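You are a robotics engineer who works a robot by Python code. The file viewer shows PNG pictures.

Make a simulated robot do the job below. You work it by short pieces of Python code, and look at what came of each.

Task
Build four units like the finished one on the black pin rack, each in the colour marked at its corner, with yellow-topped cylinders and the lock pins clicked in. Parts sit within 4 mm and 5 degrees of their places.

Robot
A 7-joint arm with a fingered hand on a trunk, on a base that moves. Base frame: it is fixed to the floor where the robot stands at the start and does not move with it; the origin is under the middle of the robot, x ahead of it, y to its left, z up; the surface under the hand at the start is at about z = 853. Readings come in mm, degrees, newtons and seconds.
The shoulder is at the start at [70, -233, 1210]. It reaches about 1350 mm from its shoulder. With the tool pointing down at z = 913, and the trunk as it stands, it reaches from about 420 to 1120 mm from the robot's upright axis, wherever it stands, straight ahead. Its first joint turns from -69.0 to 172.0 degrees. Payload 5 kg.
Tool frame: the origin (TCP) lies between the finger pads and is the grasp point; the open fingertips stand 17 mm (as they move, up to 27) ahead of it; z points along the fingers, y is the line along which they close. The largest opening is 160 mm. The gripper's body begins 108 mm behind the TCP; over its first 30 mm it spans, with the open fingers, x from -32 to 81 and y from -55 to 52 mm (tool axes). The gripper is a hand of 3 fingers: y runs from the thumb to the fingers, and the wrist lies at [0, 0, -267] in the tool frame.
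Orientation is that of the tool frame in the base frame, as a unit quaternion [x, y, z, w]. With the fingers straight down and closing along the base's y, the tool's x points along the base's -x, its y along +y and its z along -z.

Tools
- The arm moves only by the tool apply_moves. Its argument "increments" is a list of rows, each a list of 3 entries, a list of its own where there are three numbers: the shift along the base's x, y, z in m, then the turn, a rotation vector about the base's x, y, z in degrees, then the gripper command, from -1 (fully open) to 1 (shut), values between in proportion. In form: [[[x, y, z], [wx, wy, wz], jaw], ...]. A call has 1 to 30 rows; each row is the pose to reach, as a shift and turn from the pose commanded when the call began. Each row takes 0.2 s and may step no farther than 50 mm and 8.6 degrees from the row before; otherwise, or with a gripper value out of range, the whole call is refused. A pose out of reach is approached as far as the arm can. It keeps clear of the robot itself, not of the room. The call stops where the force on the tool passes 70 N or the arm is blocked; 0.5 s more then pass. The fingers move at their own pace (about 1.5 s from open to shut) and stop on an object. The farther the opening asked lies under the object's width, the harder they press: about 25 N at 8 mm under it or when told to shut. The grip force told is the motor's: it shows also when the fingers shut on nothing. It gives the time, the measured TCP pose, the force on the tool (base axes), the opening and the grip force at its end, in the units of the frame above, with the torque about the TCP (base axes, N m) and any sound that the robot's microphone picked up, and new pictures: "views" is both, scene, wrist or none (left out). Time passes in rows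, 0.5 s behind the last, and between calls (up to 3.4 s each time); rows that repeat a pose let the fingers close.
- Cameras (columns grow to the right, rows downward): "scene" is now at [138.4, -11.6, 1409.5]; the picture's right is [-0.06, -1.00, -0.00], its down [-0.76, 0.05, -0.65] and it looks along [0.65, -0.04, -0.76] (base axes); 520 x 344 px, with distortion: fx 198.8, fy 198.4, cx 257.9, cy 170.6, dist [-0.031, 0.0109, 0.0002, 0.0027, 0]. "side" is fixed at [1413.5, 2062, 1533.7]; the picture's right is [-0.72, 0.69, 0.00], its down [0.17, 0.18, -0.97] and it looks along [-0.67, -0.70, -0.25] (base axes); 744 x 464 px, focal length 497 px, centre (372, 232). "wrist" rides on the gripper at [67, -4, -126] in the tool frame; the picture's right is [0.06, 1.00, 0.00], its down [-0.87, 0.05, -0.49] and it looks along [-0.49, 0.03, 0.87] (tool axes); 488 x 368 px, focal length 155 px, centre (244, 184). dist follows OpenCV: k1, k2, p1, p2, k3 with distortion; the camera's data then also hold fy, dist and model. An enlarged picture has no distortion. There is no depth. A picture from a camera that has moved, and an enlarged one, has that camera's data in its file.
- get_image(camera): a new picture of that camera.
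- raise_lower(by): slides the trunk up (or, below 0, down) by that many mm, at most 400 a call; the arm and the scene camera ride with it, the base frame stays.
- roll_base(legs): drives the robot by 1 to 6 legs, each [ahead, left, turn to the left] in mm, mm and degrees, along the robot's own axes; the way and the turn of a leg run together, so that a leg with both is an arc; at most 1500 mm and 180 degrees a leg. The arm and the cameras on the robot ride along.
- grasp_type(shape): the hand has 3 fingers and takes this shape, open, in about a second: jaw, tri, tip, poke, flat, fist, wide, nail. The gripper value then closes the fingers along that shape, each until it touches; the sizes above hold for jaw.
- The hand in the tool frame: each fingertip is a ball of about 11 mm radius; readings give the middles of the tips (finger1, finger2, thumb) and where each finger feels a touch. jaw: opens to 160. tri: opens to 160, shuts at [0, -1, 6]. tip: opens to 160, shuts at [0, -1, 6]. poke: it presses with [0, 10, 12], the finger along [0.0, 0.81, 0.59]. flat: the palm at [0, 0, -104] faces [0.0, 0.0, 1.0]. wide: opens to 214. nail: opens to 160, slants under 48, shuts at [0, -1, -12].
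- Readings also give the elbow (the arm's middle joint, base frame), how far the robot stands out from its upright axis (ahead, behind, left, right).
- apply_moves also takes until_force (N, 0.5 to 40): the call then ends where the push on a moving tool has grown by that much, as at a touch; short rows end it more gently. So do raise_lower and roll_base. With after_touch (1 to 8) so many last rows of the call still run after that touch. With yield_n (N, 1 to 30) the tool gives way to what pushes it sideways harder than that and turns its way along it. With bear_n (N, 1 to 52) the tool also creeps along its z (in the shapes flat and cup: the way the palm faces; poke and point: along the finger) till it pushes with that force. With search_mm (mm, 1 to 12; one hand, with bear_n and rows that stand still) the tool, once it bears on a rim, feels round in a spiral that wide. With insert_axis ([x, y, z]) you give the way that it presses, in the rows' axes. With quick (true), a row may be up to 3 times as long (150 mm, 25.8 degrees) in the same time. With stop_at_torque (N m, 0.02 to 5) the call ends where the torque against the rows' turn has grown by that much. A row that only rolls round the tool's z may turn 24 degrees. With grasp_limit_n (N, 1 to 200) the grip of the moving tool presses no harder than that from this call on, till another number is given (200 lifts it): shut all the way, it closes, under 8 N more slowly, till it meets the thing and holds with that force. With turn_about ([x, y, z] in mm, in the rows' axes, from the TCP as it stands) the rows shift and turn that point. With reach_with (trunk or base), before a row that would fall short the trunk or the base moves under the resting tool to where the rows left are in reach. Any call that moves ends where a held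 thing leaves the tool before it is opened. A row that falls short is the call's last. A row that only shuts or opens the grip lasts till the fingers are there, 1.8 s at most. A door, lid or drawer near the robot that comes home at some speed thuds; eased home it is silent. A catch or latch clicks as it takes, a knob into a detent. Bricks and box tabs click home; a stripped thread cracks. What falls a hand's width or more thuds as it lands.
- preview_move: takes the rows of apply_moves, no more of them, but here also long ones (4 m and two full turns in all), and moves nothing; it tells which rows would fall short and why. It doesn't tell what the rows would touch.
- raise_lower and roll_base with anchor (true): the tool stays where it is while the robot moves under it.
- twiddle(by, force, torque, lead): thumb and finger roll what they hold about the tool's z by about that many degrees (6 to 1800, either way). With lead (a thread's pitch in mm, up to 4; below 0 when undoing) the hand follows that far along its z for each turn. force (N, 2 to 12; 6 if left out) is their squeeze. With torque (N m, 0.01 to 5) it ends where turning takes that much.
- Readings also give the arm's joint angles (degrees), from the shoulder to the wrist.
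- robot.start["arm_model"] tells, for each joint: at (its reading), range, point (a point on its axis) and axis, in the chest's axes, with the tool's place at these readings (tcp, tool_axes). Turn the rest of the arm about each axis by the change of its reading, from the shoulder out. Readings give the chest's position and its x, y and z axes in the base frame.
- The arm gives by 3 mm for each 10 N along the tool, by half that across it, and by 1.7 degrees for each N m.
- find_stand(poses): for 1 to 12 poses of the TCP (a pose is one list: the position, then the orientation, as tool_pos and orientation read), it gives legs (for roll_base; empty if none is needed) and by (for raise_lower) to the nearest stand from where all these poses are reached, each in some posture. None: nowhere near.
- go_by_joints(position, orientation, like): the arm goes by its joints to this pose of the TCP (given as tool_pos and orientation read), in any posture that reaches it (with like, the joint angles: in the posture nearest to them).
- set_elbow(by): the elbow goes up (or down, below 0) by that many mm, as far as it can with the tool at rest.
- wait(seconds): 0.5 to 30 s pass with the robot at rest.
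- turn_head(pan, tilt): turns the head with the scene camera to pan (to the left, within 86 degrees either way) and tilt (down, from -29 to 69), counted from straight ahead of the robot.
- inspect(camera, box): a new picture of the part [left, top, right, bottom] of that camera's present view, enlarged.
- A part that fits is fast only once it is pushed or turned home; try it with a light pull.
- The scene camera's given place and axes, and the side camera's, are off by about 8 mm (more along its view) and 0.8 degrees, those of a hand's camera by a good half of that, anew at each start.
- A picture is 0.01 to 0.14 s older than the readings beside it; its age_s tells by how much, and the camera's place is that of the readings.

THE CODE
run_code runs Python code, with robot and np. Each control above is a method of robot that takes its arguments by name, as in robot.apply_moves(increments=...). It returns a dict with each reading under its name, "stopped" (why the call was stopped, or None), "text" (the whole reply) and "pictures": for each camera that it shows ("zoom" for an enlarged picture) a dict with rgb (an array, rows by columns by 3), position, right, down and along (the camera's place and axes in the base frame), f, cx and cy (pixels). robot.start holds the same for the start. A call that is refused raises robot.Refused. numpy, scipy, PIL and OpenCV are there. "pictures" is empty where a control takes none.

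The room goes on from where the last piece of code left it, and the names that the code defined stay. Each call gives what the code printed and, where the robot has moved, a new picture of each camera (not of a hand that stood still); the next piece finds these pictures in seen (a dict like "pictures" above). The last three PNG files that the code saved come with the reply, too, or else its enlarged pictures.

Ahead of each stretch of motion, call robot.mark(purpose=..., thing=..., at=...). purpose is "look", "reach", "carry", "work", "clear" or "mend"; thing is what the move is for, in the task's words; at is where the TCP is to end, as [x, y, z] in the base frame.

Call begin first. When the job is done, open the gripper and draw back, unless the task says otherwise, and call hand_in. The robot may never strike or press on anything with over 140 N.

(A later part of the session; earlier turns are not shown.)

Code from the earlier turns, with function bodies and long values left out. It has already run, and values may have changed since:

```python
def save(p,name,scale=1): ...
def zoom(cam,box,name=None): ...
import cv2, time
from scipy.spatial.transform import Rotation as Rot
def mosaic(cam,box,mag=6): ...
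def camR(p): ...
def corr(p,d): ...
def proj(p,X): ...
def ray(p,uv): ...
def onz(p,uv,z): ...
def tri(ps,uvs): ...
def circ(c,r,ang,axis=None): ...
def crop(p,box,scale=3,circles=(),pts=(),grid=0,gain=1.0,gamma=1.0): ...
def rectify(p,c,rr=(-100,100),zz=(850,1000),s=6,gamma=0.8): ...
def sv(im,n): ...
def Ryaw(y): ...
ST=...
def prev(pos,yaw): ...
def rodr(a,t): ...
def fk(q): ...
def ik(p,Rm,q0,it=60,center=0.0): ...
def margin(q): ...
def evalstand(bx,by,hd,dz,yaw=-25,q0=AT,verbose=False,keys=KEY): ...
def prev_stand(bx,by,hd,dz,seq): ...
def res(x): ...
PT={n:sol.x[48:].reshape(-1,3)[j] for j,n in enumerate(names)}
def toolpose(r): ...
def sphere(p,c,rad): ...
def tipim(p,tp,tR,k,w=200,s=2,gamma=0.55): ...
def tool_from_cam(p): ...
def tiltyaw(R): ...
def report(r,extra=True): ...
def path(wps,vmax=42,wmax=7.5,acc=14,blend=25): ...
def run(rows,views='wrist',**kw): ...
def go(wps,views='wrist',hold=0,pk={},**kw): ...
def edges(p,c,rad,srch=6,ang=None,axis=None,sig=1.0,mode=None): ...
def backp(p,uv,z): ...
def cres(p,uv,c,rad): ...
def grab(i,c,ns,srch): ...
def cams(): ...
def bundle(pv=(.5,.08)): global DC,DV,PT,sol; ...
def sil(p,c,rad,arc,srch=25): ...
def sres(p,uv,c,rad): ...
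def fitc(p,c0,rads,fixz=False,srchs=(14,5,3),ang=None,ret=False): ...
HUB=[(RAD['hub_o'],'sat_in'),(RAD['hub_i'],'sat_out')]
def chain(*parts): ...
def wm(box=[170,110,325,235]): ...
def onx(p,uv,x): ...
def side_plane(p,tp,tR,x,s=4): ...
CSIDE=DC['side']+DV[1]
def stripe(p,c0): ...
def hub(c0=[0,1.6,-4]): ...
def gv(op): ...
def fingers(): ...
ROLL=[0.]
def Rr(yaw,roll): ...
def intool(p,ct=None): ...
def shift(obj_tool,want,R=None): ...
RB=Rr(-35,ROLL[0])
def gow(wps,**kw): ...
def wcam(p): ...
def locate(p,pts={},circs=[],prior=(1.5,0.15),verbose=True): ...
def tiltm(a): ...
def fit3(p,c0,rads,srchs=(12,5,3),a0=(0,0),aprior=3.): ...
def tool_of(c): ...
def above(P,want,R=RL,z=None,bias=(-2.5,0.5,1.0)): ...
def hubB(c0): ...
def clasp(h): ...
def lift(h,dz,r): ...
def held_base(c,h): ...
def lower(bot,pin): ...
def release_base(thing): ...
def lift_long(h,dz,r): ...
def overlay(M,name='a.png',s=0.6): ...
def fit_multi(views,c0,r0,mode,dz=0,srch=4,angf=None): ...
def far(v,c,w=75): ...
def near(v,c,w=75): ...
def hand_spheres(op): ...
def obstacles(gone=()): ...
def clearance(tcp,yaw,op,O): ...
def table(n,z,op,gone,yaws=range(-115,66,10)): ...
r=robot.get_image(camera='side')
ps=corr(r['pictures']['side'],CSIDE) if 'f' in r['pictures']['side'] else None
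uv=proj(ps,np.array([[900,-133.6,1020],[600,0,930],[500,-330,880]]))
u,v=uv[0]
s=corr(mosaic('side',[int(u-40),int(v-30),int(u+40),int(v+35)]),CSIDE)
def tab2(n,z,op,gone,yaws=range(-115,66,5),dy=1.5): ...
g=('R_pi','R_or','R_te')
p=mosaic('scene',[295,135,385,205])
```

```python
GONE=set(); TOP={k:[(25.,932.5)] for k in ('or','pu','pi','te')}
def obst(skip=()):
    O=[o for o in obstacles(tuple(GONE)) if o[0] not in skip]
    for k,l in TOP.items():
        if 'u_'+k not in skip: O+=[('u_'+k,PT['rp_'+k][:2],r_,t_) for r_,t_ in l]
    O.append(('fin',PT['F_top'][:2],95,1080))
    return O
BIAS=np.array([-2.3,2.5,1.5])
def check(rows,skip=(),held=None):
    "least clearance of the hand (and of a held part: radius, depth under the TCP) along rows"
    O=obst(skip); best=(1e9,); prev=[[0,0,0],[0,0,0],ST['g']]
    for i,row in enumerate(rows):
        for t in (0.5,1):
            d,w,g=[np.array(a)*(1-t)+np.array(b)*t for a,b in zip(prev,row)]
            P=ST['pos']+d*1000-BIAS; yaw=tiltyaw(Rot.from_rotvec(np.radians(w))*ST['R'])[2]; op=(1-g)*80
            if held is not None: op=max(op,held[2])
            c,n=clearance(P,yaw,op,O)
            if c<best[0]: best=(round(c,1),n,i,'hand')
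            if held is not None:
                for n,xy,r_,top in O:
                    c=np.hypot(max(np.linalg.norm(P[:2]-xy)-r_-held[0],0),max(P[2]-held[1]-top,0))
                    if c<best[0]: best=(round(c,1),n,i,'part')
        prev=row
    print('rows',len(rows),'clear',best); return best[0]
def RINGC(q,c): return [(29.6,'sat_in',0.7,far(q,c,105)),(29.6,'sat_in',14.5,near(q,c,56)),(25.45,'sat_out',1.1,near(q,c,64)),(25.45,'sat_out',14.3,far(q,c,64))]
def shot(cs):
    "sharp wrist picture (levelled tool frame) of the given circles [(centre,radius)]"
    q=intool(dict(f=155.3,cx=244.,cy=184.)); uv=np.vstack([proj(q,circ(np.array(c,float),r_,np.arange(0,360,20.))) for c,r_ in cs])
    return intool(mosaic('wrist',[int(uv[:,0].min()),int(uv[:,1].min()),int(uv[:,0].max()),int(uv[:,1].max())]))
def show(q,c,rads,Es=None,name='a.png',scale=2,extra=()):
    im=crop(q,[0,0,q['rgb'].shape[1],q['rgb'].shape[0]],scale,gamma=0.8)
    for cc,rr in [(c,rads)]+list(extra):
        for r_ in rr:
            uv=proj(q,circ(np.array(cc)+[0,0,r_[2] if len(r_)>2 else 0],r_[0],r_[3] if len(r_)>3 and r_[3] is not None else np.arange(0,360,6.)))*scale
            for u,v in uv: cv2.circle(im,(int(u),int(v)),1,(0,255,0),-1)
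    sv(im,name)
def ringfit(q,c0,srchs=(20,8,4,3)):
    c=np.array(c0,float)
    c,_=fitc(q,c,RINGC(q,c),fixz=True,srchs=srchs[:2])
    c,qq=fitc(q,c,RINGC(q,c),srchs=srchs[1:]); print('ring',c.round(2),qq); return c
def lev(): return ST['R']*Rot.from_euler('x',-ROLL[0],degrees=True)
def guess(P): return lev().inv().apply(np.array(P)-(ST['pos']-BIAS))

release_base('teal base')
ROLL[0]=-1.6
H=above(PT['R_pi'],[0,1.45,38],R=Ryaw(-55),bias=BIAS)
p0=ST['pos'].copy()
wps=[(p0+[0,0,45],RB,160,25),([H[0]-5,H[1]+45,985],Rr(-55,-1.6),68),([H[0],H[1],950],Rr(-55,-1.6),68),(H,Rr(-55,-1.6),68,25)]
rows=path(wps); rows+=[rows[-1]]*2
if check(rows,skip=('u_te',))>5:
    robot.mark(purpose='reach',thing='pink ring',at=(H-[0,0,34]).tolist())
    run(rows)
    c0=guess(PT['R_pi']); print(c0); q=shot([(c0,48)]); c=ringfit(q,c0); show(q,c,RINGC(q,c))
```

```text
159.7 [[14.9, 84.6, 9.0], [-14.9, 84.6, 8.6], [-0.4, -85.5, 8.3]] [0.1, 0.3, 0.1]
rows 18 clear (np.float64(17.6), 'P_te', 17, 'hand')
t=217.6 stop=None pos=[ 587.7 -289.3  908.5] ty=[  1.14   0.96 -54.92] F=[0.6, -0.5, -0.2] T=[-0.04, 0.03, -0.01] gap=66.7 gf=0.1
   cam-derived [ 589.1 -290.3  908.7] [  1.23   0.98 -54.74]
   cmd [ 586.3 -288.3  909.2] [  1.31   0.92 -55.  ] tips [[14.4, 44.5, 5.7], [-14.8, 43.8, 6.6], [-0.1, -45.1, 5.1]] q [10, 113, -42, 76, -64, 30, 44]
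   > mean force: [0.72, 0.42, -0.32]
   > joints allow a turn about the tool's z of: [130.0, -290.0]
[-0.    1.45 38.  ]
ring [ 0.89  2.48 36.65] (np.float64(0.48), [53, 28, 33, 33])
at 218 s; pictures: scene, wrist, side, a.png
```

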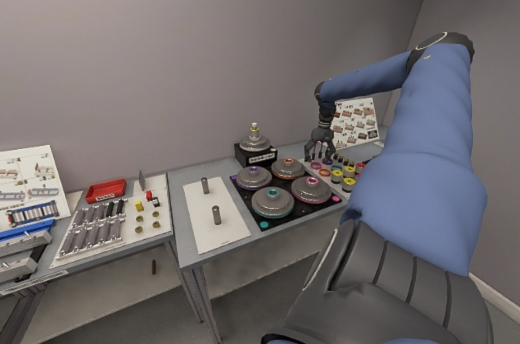

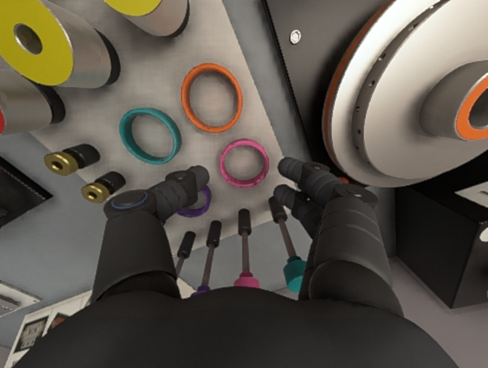

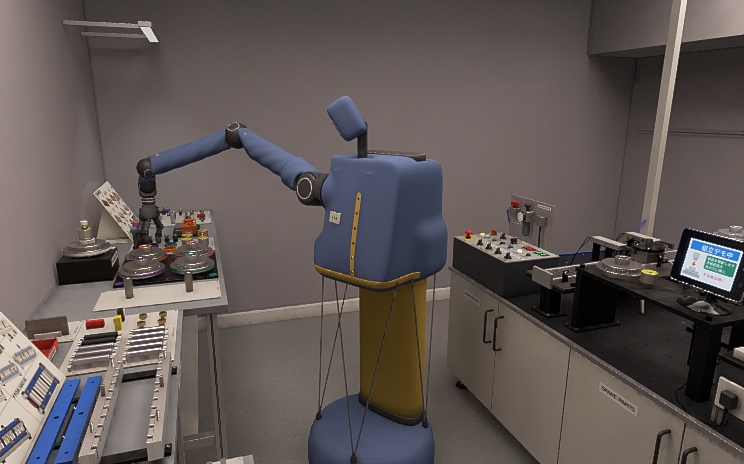

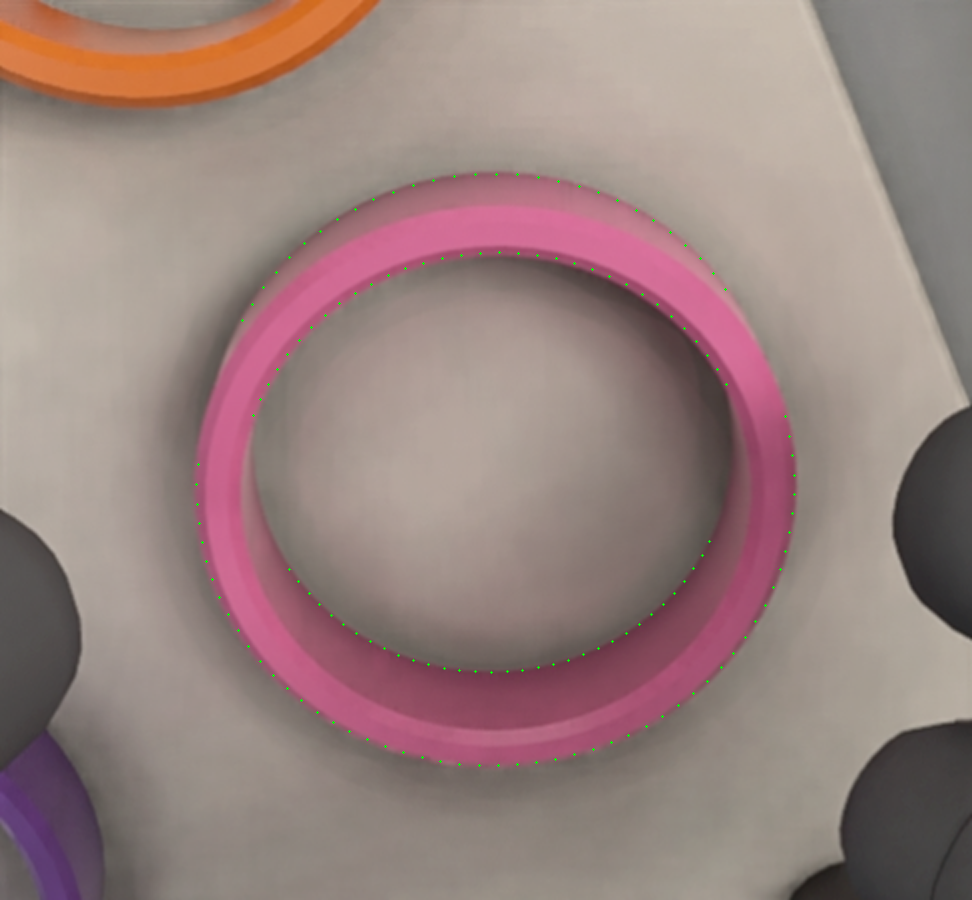

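```python
d=shift(c,[0,1.45,c[2]]); P=ST['pos']+d; zt=ST['pos'][2]-(c[2]+2.6)   # where the tips would touch by the fit
print(zt)
Rc=ST['R']
r=go([([P[0],P[1],zt+14],Rc,68,10),([P[0],P[1],zt+3],Rc,68,5),([P[0],P[1],zt-2],Rc,68,1.0)],until_force=2.0)
ST['R']=Rc
q=shot([([0,1.45,-2],48)]); c=ringfit(q,[0,1.45,-3]); show(q,c,RINGC(q,c))
```

```text
869.945032809472
t=219.8 stop=stopped in row 6: the force on the tool changed by as much as was asked; the commanded pose now lies on the row's line, as far along as the tool got pos=[ 587.  -287.6  875.3] ty=[  1.09   0.85 -54.92] F=[-0.2, -0.9, 0.8] T=[-0.05, 0.07, 0.0] gap=67.1 gf=0.1
   cam-derived [ 587.7 -288.1  874.6] [  1.08   0.78 -54.84]
   cmd [ 587.  -287.6  875.3] [  1.09   0.85 -54.92] tips [[14.4, 44.5, 5.7], [-14.8, 43.8, 6.6], [-0.5, -45.7, 4.8]] q [10, 111, -44, 77, -61, 28, 45]
   > touch: [-, -, [-1.9, -51.5, 17.9]]
   > joints allow a turn about the tool's z of: [130.0, -290.0]
   > stopped in row 6: the force on the tool changed by as much as was asked; the commanded pose now lies on the row's line, as far along as the tool got
ring [-0.23  2.16  3.09] (np.float64(0.5), [53, 29, 33, 33])
at 220 s; pictures: scene, wrist, side, a.png
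```

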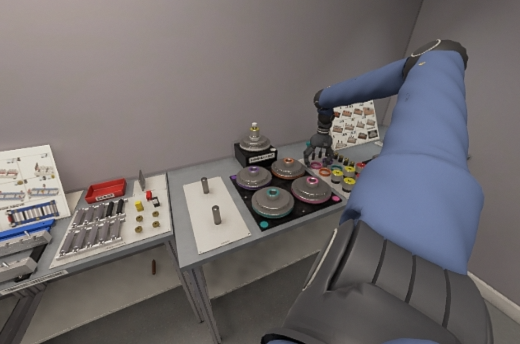

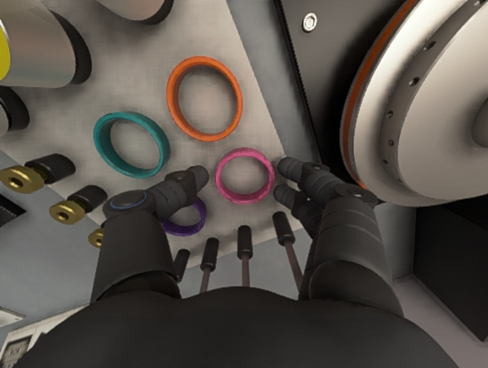

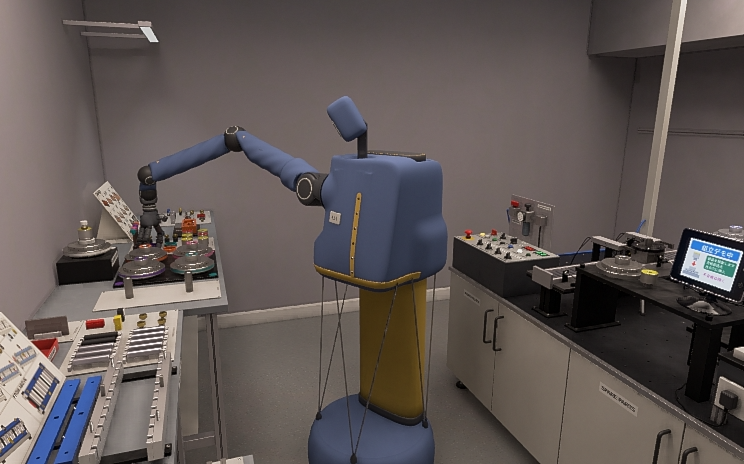

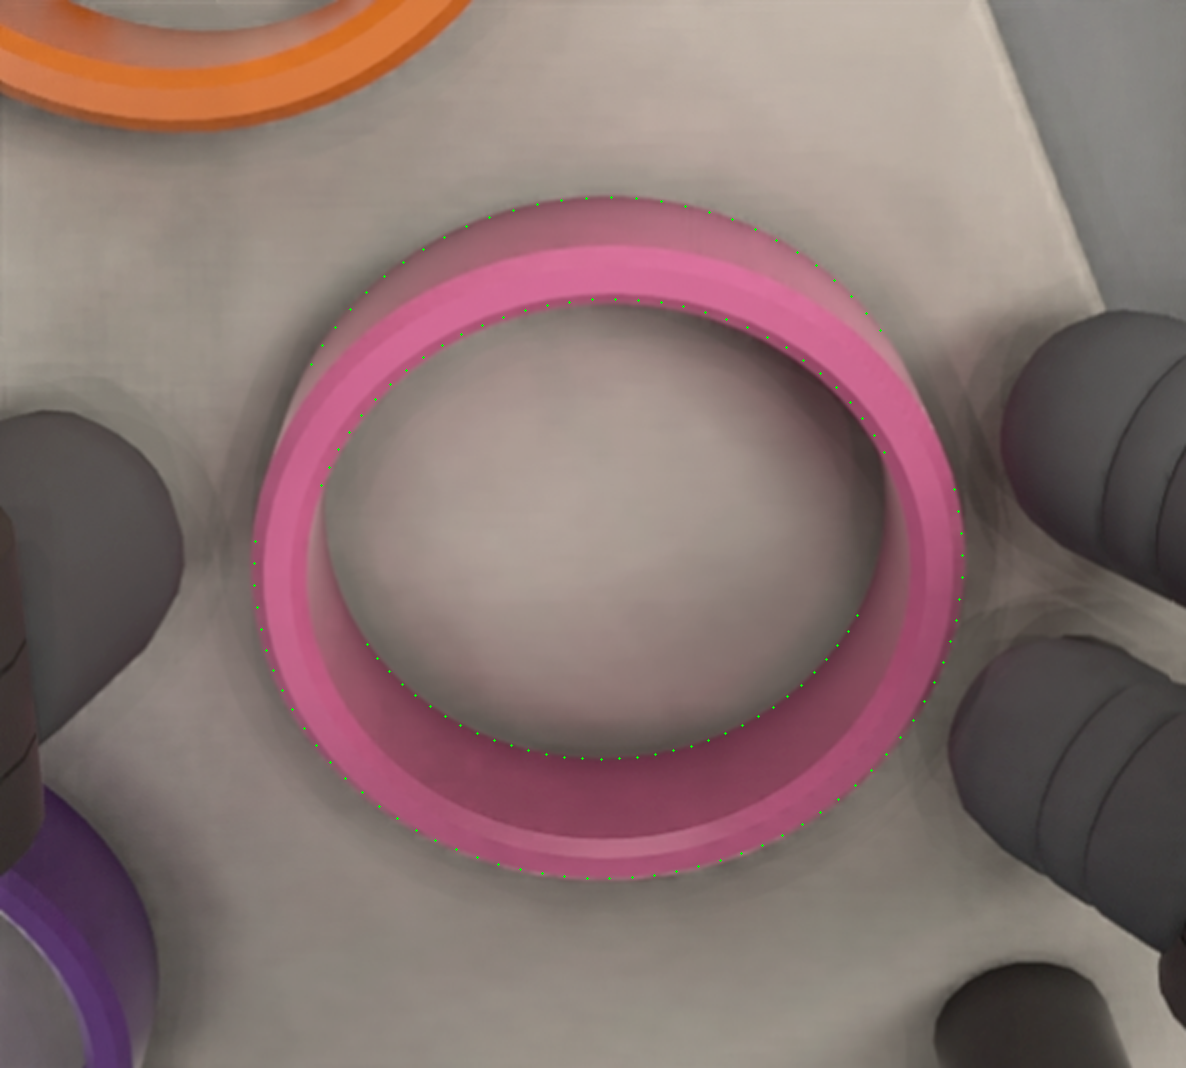

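```python
d=shift(c,[0,1.45,3.5]); ROLL[0]=-0.8; RG=Rr(-55,-0.8)
rows=chain([(ST['pos']+d,RG,68)],('grip',40))
r=run(rows,grasp_limit_n=8)
q=shot([([0,1.45,3],48)]); c=ringfit(q,[0,1.45,3.5]); show(q,c,RINGC(q,c))
```

```text
t=221.1 stop=None pos=[ 588.  -287.7  875.3] ty=[  0.47   0.4  -54.92] F=[0.2, 0.8, 0.7] T=[0.0, -0.01, -0.03] gap=52.8 gf=8.3
   cam-derived [ 589.9 -287.5  874. ] [  0.49   0.42 -54.75]
   cmd [ 587.7 -287.4  875.7] [  0.66   0.46 -55.  ] tips [[14.7, 36.3, 5.4], [-14.5, 36.9, 6.7], [-0.7, -38.2, 4.9]] q [9, 111, -42, 76, -62, 28, 45]
   > touch: [[13.6, 28.0, 5.5], [-12.7, 28.1, 6.4], [-0.1, -27.6, 5.2]]
   > joints allow a turn about the tool's z of: [130.0, -290.0]
ring [0.52 1.63 2.56] (np.float64(0.53), [43, 29, 33, 33])
at 221 s; pictures: scene, wrist, side, a.png
```

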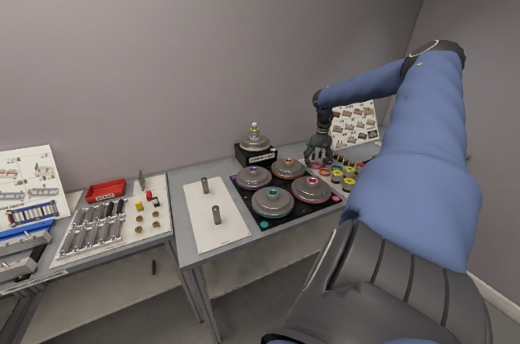

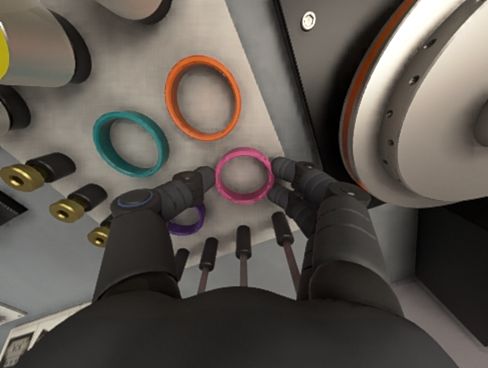

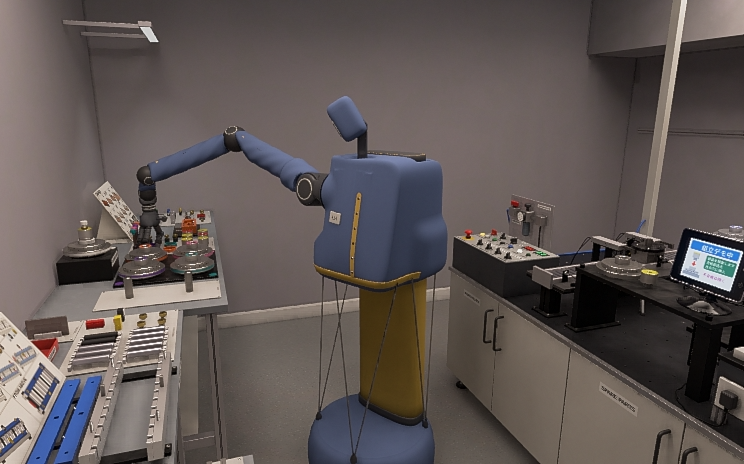

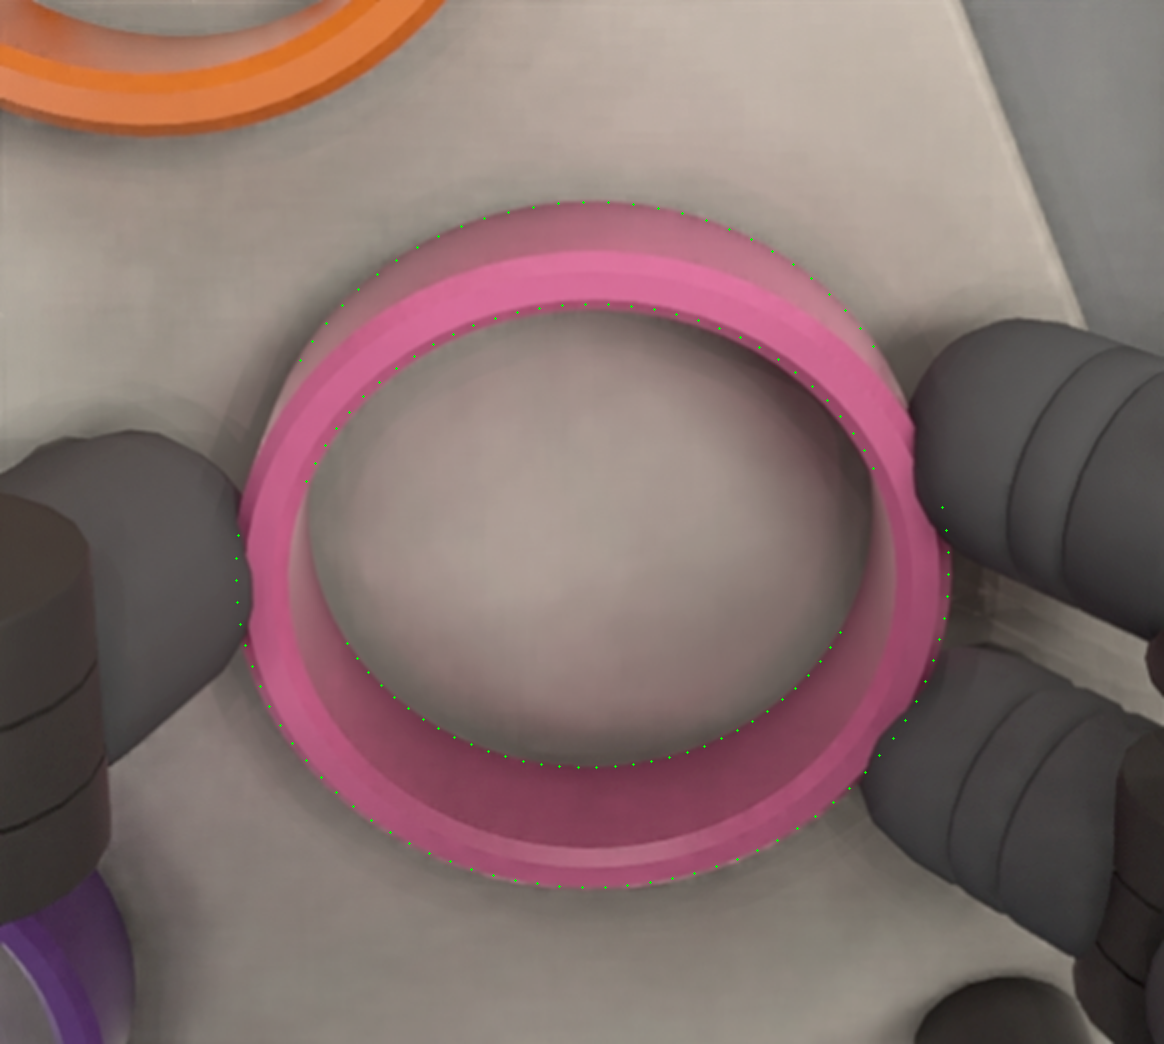

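```python
GONE.add('R_pi')
HUBP={k:np.r_[PT['rp_'+k][:2],932.5] for k in TOP}
def ring_carry(k,thing,yaw,c,via=None):
    R=Rr(yaw,ROLL[0]); H=above(HUBP[k],[c[0],c[1],27],R=Ryaw(yaw),bias=BIAS); p0=ST['pos'].copy()
    u=(H-p0)[:2]; u/=np.linalg.norm(u)
    wps=[(p0+[0,0,45],ST['R'],40,25),(np.r_[p0[:2]+u*45,978],ST['R'],40),(np.r_[H[:2],980],R,40),(H,R,40,15)]
    if via is not None: wps.insert(2,(via,R,40))
    rows=path(wps); rows+=[rows[-1]]*2
    if check(rows[3:],skip=('u_'+k,),held=(30,19,54))>3:
        robot.mark(purpose='carry',thing=thing,at=(H-[0,0,31]).tolist()); run(rows); return True
def ring_vs_hub(c):
    q=shot([(c,36),([c[0],c[1],27],40)]); c=ringfit(q,c,srchs=(8,6,4,3))
    h0=np.array([c[0],c[1],27.]); h,qq=fitc(q,h0,HUB,srchs=(20,8,4),fixz=True); print('hub',h.round(2),qq)
    show(q,c,RINGC(q,c),extra=[(h,HUB)]); return q,c,h
if ring_carry('pi','pink ring',-55,c): q,c,h=ring_vs_hub(c)
```

```text
rows 12 clear (np.float64(25.4), 'R_or', 0, 'part')
t=224.2 stop=None pos=[494.8 -51.5 960.9] ty=[  0.47   0.4  -54.92] F=[0.0, 0.0, 0.1] T=[0.0, 0.02, 0.01] gap=51.5 gf=7.9
   cam-derived [496.3 -52.5 960.7] [  0.31   0.36 -54.82]
   cmd [494.6 -53.  961. ] [  0.66   0.46 -55.  ] tips [[14.7, 36.3, 5.4], [-14.5, 36.9, 6.7], [-0.7, -38.2, 4.9]] q [32, 127, -52, 118, -62, 21, 68]
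   > mean force: [-0.2, 0.13, -0.86]
   > touch: [[13.1, 27.0, 6.7], [-13.0, 28.3, 5.8], [0.2, -28.7, 5.3]]
   > joints allow a turn about the tool's z of: [100.0, -250.0]
ring [0.51 1.61 2.71] (np.float64(0.49), [42, 29, 33, 33])
hub [-1.12  3.46 27.  ] (np.float64(0.46), [37, 60])
at 224 s; pictures: scene, wrist, side, a.png
```

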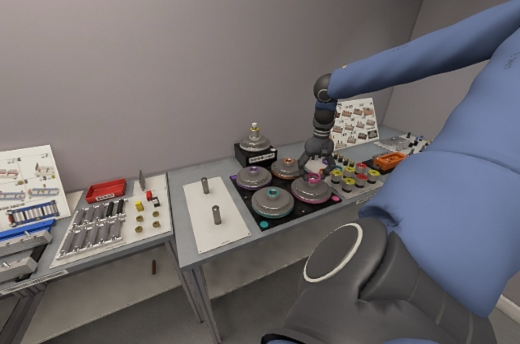

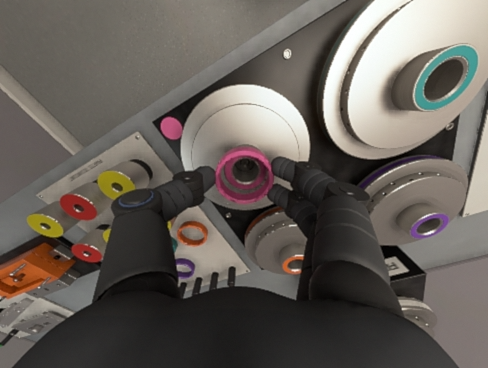

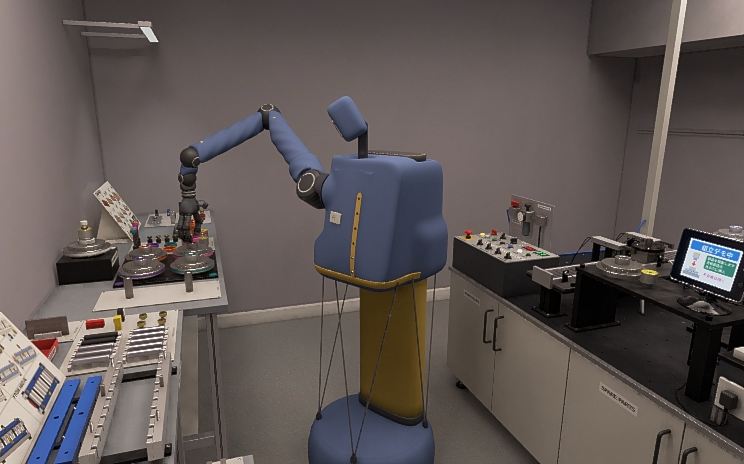

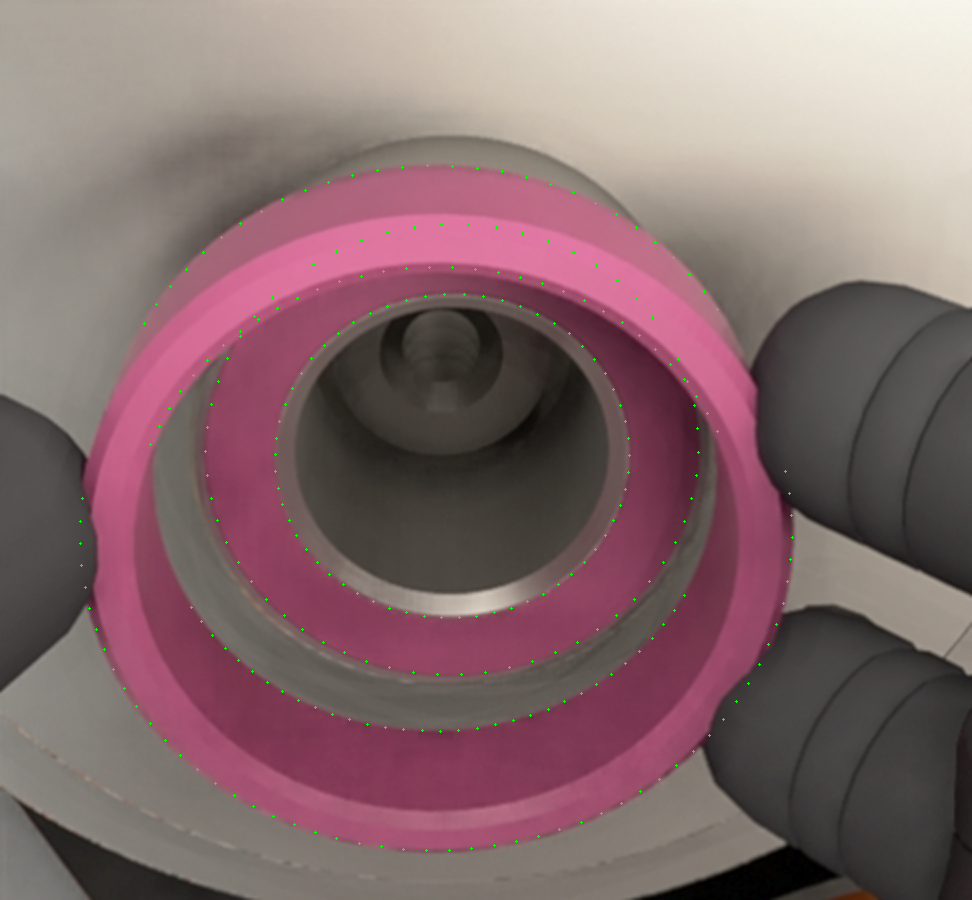

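```python
h2,qq=fitc(q,h,HUB,srchs=(5,4,3)); print(h2.round(2),qq)
h3=hubB(h2)
def ring_set(c,h,short=0.8):
    d=shift(h,[c[0],c[1],h[2]]); P=ST['pos']+d; Rc=ST['R']; z0=P[2]-(h[2]-c[2]-15.4); zf=z0-24+short
    r=go([([P[0],P[1],z0+4],Rc,40,4),([P[0],P[1],z0-4],Rc,40,2.5),([P[0],P[1],zf],Rc,40,5)],until_force=4,pk=dict(blend=2))
    ST['R']=Rc; print('z0 %.1f zf %.1f'%(z0,zf)); return r
hh=(h2+h3)/2
assert np.linalg.norm(h2-h3)<2
r=ring_set(c,hh)
q=shot([(c,40)]); c=ringfit(q,c,srchs=(8,6,4,3)); h,qq=fitc(q,c-[0,0,8],HUB,srchs=(14,6,3)); print('hub',h.round(2),qq); show(q,c,RINGC(q,c),extra=[(h,HUB)])
```

```text
[-0.74  3.43 26.2 ] (np.float64(0.26), [37, 60])
hubB [-0.84  3.48 26.36] (np.float64(0.3), [37, 60, 43, 32])
t=226.8 stop=stopped in row 9: the force on the tool changed by as much as was asked; the commanded pose now lies on the row's line, as far along as the tool got pos=[496.4 -53.  929.6] ty=[  0.47   0.4  -54.92] F=[-0.9, 1.9, 0.7] T=[0.0, 0.02, 0.0] gap=51.3 gf=7.6
   cam-derived [498.  -52.5 930.3] [  0.35   0.37 -54.74]
   cmd [496.4 -53.  929.6] [  0.47   0.4  -54.92] tips [[14.7, 36.3, 5.4], [-14.5, 36.9, 6.7], [-0.7, -38.2, 4.9]] q [32, 125, -54, 117, -61, 18, 68]
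   > touch: [[13.3, 28.0, 6.6], [-13.3, 27.5, 6.9], [-0.2, -28.0, 5.0]]
   > joints allow a turn about the tool's z of: [100.0, -250.0]
   > stopped in row 9: the force on the tool changed by as much as was asked; the commanded pose now lies on the row's line, as far along as the tool got
z0 952.8 zf 929.6
ring [1.07 1.54 2.23] (np.float64(0.48), [33, 29, 25, 3])
hub [ 1.08  1.6  -3.87] (np.float64(0.25), [60, 60])
at 227 s; pictures: scene, wrist, side, a.png
```

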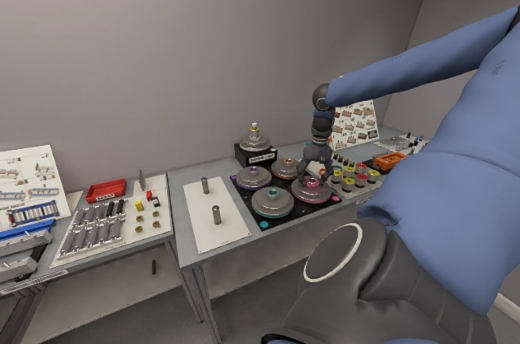

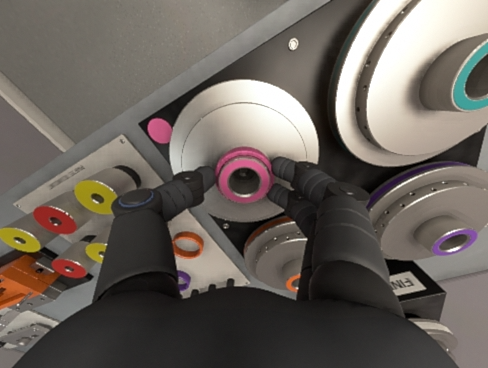

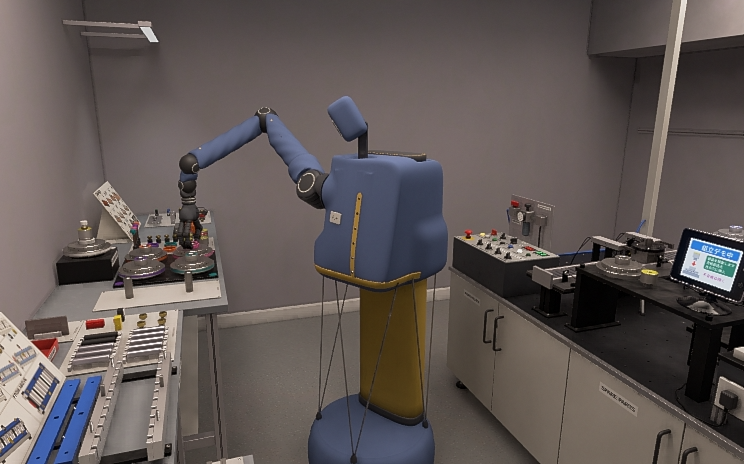

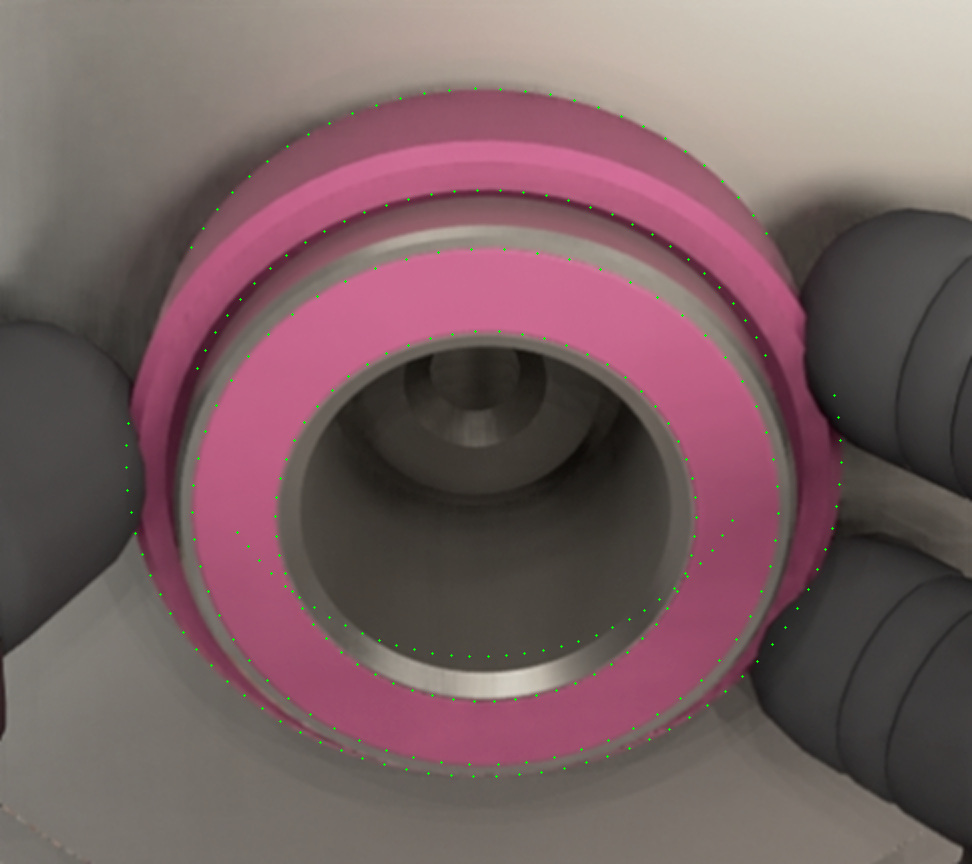

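```python
TOP['pi'].append((29.8,924.))
def leave_to(k,thing_old,thing,P,want,yaw,op,op_open,up,zc,zend,via=None,skip=()):
    "let go, rise, and go to the hover over the next part"
    R=Rr(yaw,ROLL[0]); H=above(P,want,R=Ryaw(yaw),bias=BIAS); p0=ST['pos'].copy(); u=(H-p0)[:2]; u/=np.linalg.norm(u)
    wps=[(p0+[0,0,up],ST['R'],op_open,25),(np.r_[p0[:2]+u*40,zc],ST['R'],op_open)]+([] if via is None else [(via,R,op)])+[(np.r_[H[:2]-u*10,max(zend,H[2]+10)],R,op),(H,R,op,22)]
    rows=chain(('grip',op_open),wps,('hold',2))
    if check(rows,skip=('u_'+k,)+tuple(skip))>4:
        robot.mark(purpose='clear',thing=thing_old,at=(p0+[0,0,up]).tolist()); 
        run(chain(('grip',op_open)),views='none')
        robot.mark(purpose='reach',thing=thing,at=(np.r_[H[:2],P[2]+4]).tolist())
        run(chain(wps,('hold',2))); return True
def ring_look(n):
    c0=guess(PT[n]); q=shot([(c0,48)]); c=ringfit(q,c0); show(q,c,RINGC(q,c)); return c
if leave_to('pi','pink ring','orange ring',PT['R_or'],[0,1.45,30],-70,68,68,30,972,960): c=ring_look('R_or')
```

```text
rows 14 clear (np.float64(-1.3), 'rp_pi', 0, 'hand')
at 227 s; pictures: none, as the robot has not moved
```

```python
if leave_to('pi','pink ring','orange ring',PT['R_or'],[0,1.45,30],-70,68,68,30,972,960,skip=('rp_pi',)): c=ring_look('R_or')
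```

```text
rows 14 clear (np.float64(17.3), 'Y1', 11, 'hand')
t=228.0 stop=None pos=[497.4 -53.1 931.3] ty=[  0.47   0.4  -54.92] F=[-0.3, -0.8, -0.2] T=[0.01, 0.0, 0.02] gap=67.3 gf=0.1
   cmd [496.4 -53.  929.6] [  0.66   0.46 -55.  ] tips [[14.8, 43.2, 6.3], [-14.5, 43.9, 6.0], [0.1, -46.1, 5.5]] q [32, 125, -54, 117, -61, 18, 68]
   > mean force: [-0.5, 0.87, -0.07]
   > joints allow a turn about the tool's z of: [100.0, -250.0]
t=230.7 stop=None pos=[ 518.8 -254.1  902.9] ty=[  0.45   0.24 -69.89] F=[0.3, 0.2, 0.2] T=[-0.01, 0.0, 0.0] gap=67.4 gf=0.0
   cam-derived [ 521.4 -254.2  902.6] [  0.36   0.09 -69.85]
   cmd [ 518.7 -253.8  901.2] [  0.75   0.27 -70.  ] tips [[14.8, 43.2, 6.3], [-14.5, 43.9, 6.0], [0.1, -46.1, 5.5]] q [25, 117, -56, 88, -62, 25, 62]
   > mean force: [-0.16, -0.2, -0.43]
   > joints allow a turn about the tool's z of: [110.0, -300.0]
ring [ 0.85  1.42 30.31] (np.float64(0.45), [53, 28, 33, 33])
at 231 s; pictures: scene, wrist, side, a.png
```

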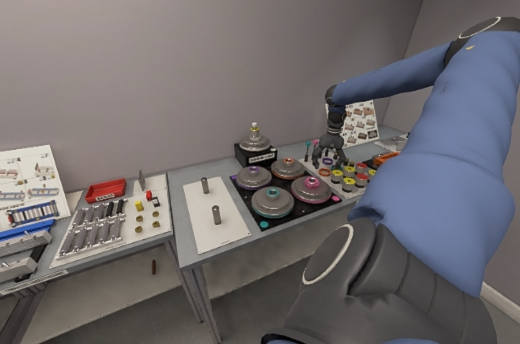

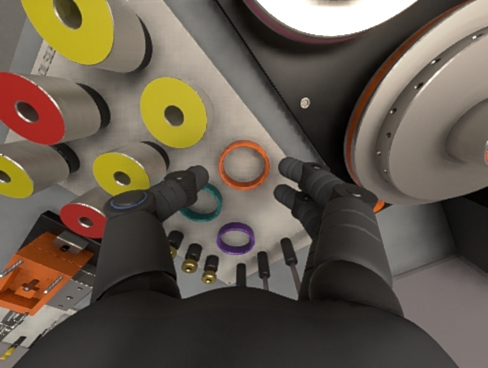

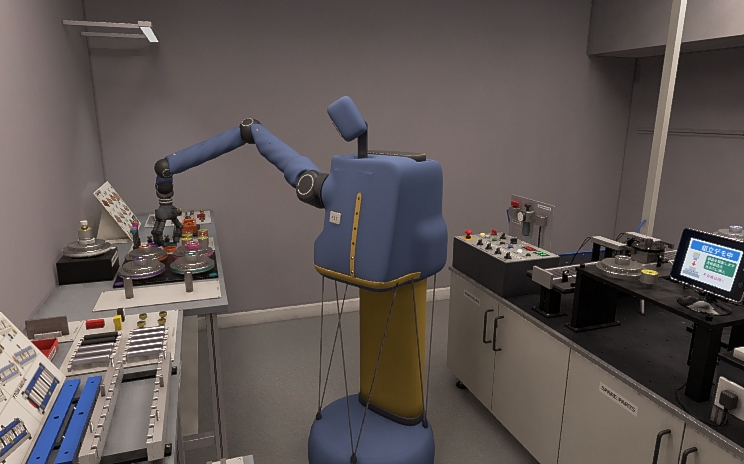

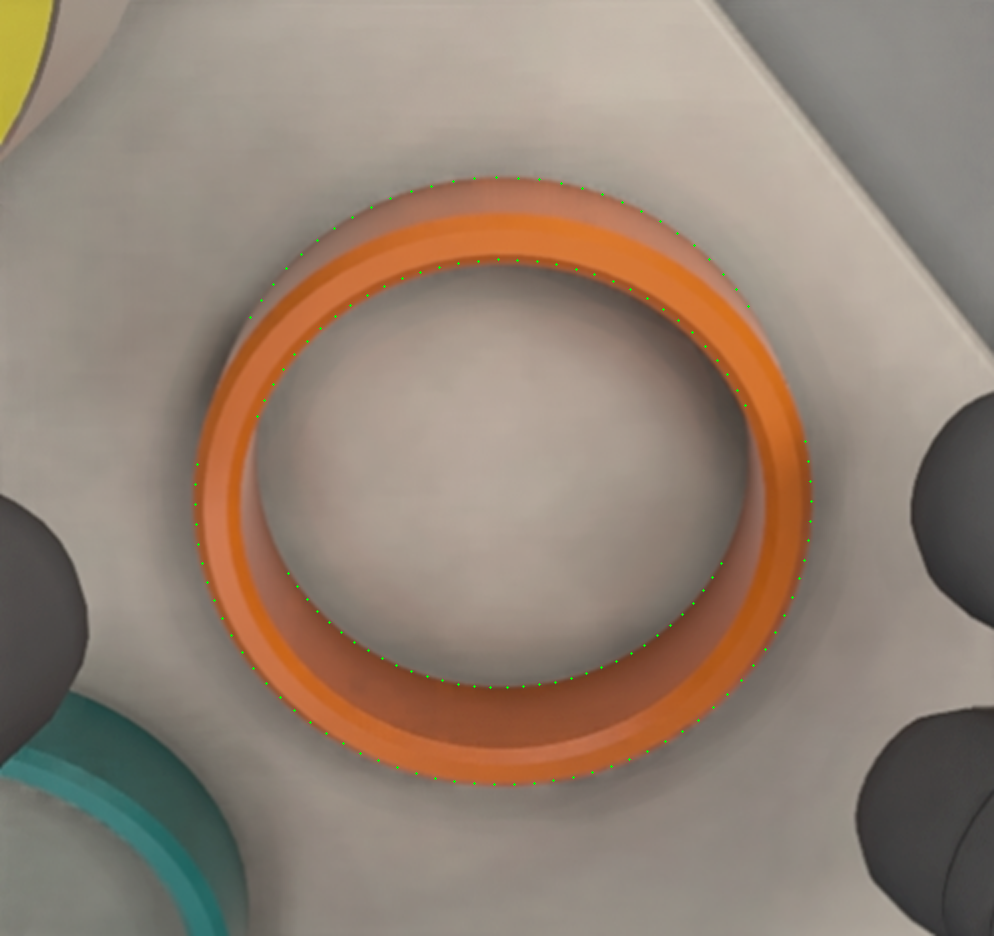

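```python
def ring_grab(c,op=68,y=1.55):
    d=shift(c,[0.3,y,3.4]); P=ST['pos']+d; Rc=ST['R']
    rows=chain([(P+[0,0,8],Rc,op,12),(P,Rc,op,5)],('hold',1),('grip',40))
    r=run(rows,grasp_limit_n=8)
    q=shot([([0,1.45,3],40)]); c=ringfit(q,[0.4,1.6,3.]); show(q,c,RINGC(q,c)); return r,c
r,c=ring_grab(c)
```

```text
t=232.9 stop=None pos=[ 518.8 -252.8  875.5] ty=[  0.45   0.24 -69.89] F=[0.4, -0.5, 0.5] T=[0.01, -0.03, 0.01] gap=51.4 gf=8.5
   cam-derived [ 520.9 -253.6  875. ] [  0.52   0.24 -69.8 ]
   cmd [ 518.4 -253.3  874.3] [  0.75   0.27 -70.  ] tips [[15.1, 35.7, 5.6], [-14.3, 36.9, 5.9], [-1.1, -36.8, 5.1]] q [26, 116, -58, 88, -60, 24, 63]
   > mean force: [0.09, -0.13, -0.05]
   > touch: [[11.1, 29.1, 5.9], [-10.9, 29.3, 6.1], [-0.1, -27.0, 4.8]]
   > joints allow a turn about the tool's z of: [110.0, -300.0]
ring [-0.12  1.69  2.7 ] (np.float64(0.53), [42, 27, 33, 33])
at 233 s; pictures: scene, wrist, side, a.png
```

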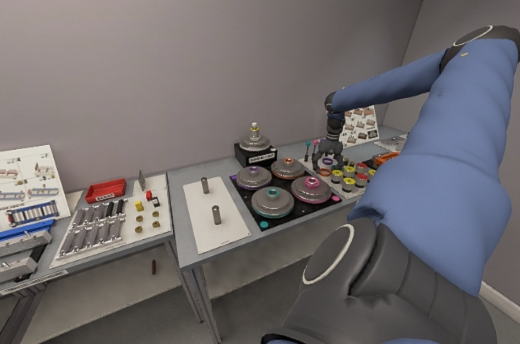

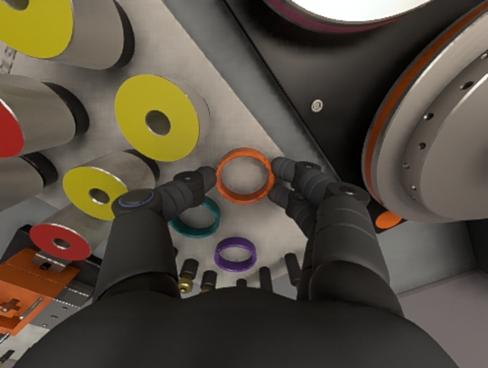

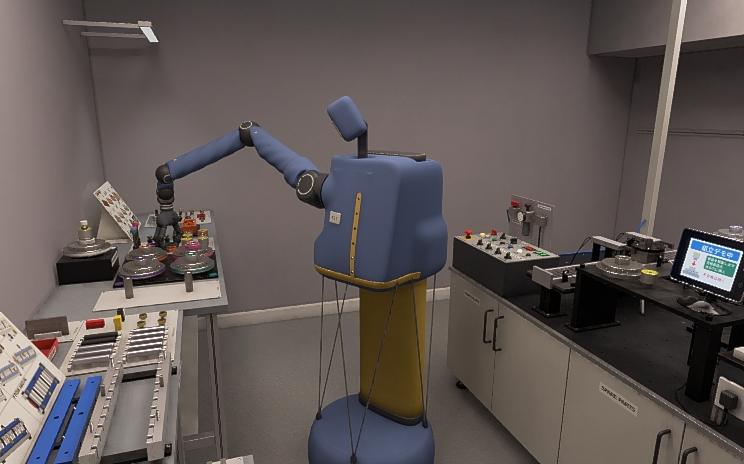

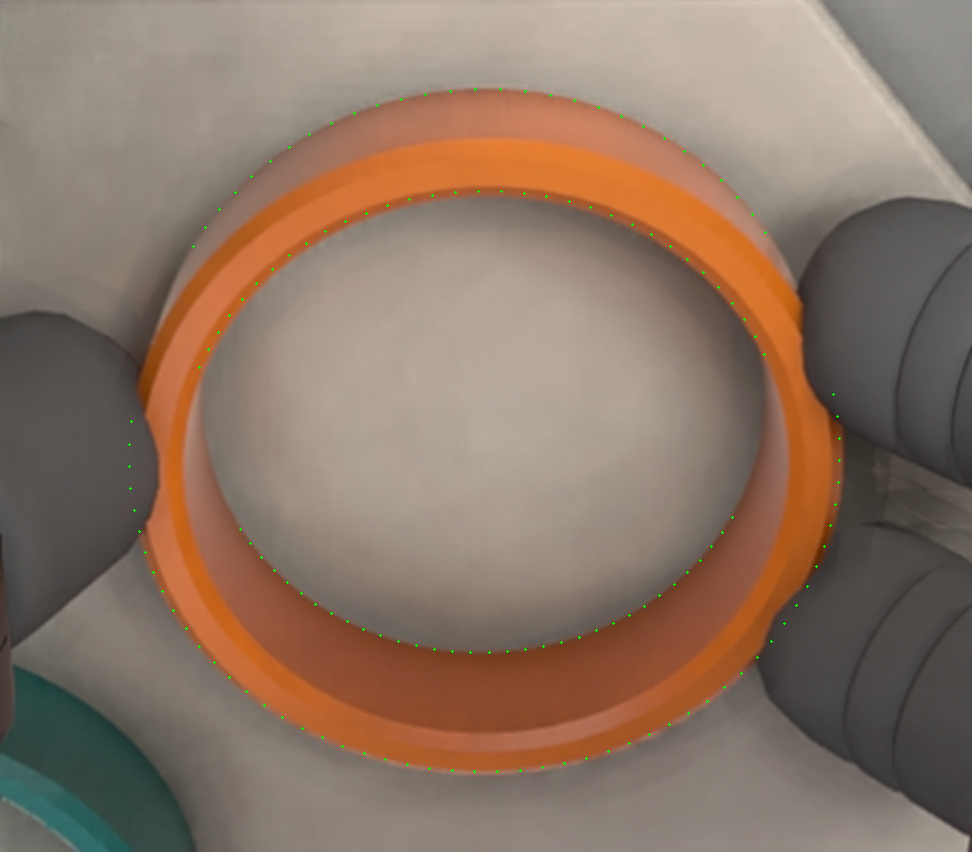

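```python
GONE.add('R_or')
def ring_vs_hub(c):
    q=shot([(c,36),([c[0],c[1],27],40)]); c=ringfit(q,c,srchs=(8,6,4,3))
    h0=np.array([c[0],c[1],27.]); h,qq=fitc(q,h0,HUB,srchs=(20,8,4),fixz=True); h,qq=fitc(q,h,HUB,srchs=(5,4,3)); print('hub',h.round(2),qq)
    show(q,c,RINGC(q,c),extra=[(h,HUB)]); h3=hubB(h); return q,c,(h+h3)/2
if ring_carry('or','orange ring',-70,c): q,c,h=ring_vs_hub(c)
```

```text
rows 10 clear (np.float64(21.5), 'Y1', 0, 'hand')
t=235.6 stop=None pos=[ 670.4 -134.5  962.7] ty=[  0.45   0.24 -69.89] F=[-0.9, -0.1, -0.8] T=[0.0, 0.02, 0.01] gap=50.4 gf=8.5
   cam-derived [ 672.7 -135.4  960.8] [  0.35   0.17 -69.82]
   cmd [ 670.  -133.7  961. ] [  0.75   0.27 -70.  ] tips [[15.1, 35.7, 5.6], [-14.3, 36.9, 5.9], [-1.1, -36.8, 5.1]] q [5, 115, -25, 91, -69, 25, 75]
   > mean force: [0.1, -0.36, -0.66]
   > touch: [[11.0, 29.6, 6.8], [-11.6, 29.0, 5.8], [0.2, -26.7, 5.4]]
   > joints allow a turn about the tool's z of: [100.0, -280.0]
ring [0.   1.76 2.79] (np.float64(0.37), [42, 29, 18, 33])
hub [ 1.15  3.31 27.84] (np.float64(0.27), [38, 56])
hubB [ 1.08  3.42 27.98] (np.float64(0.48), [38, 56, 40, 36])
at 236 s; pictures: scene, wrist, side, a.png
```

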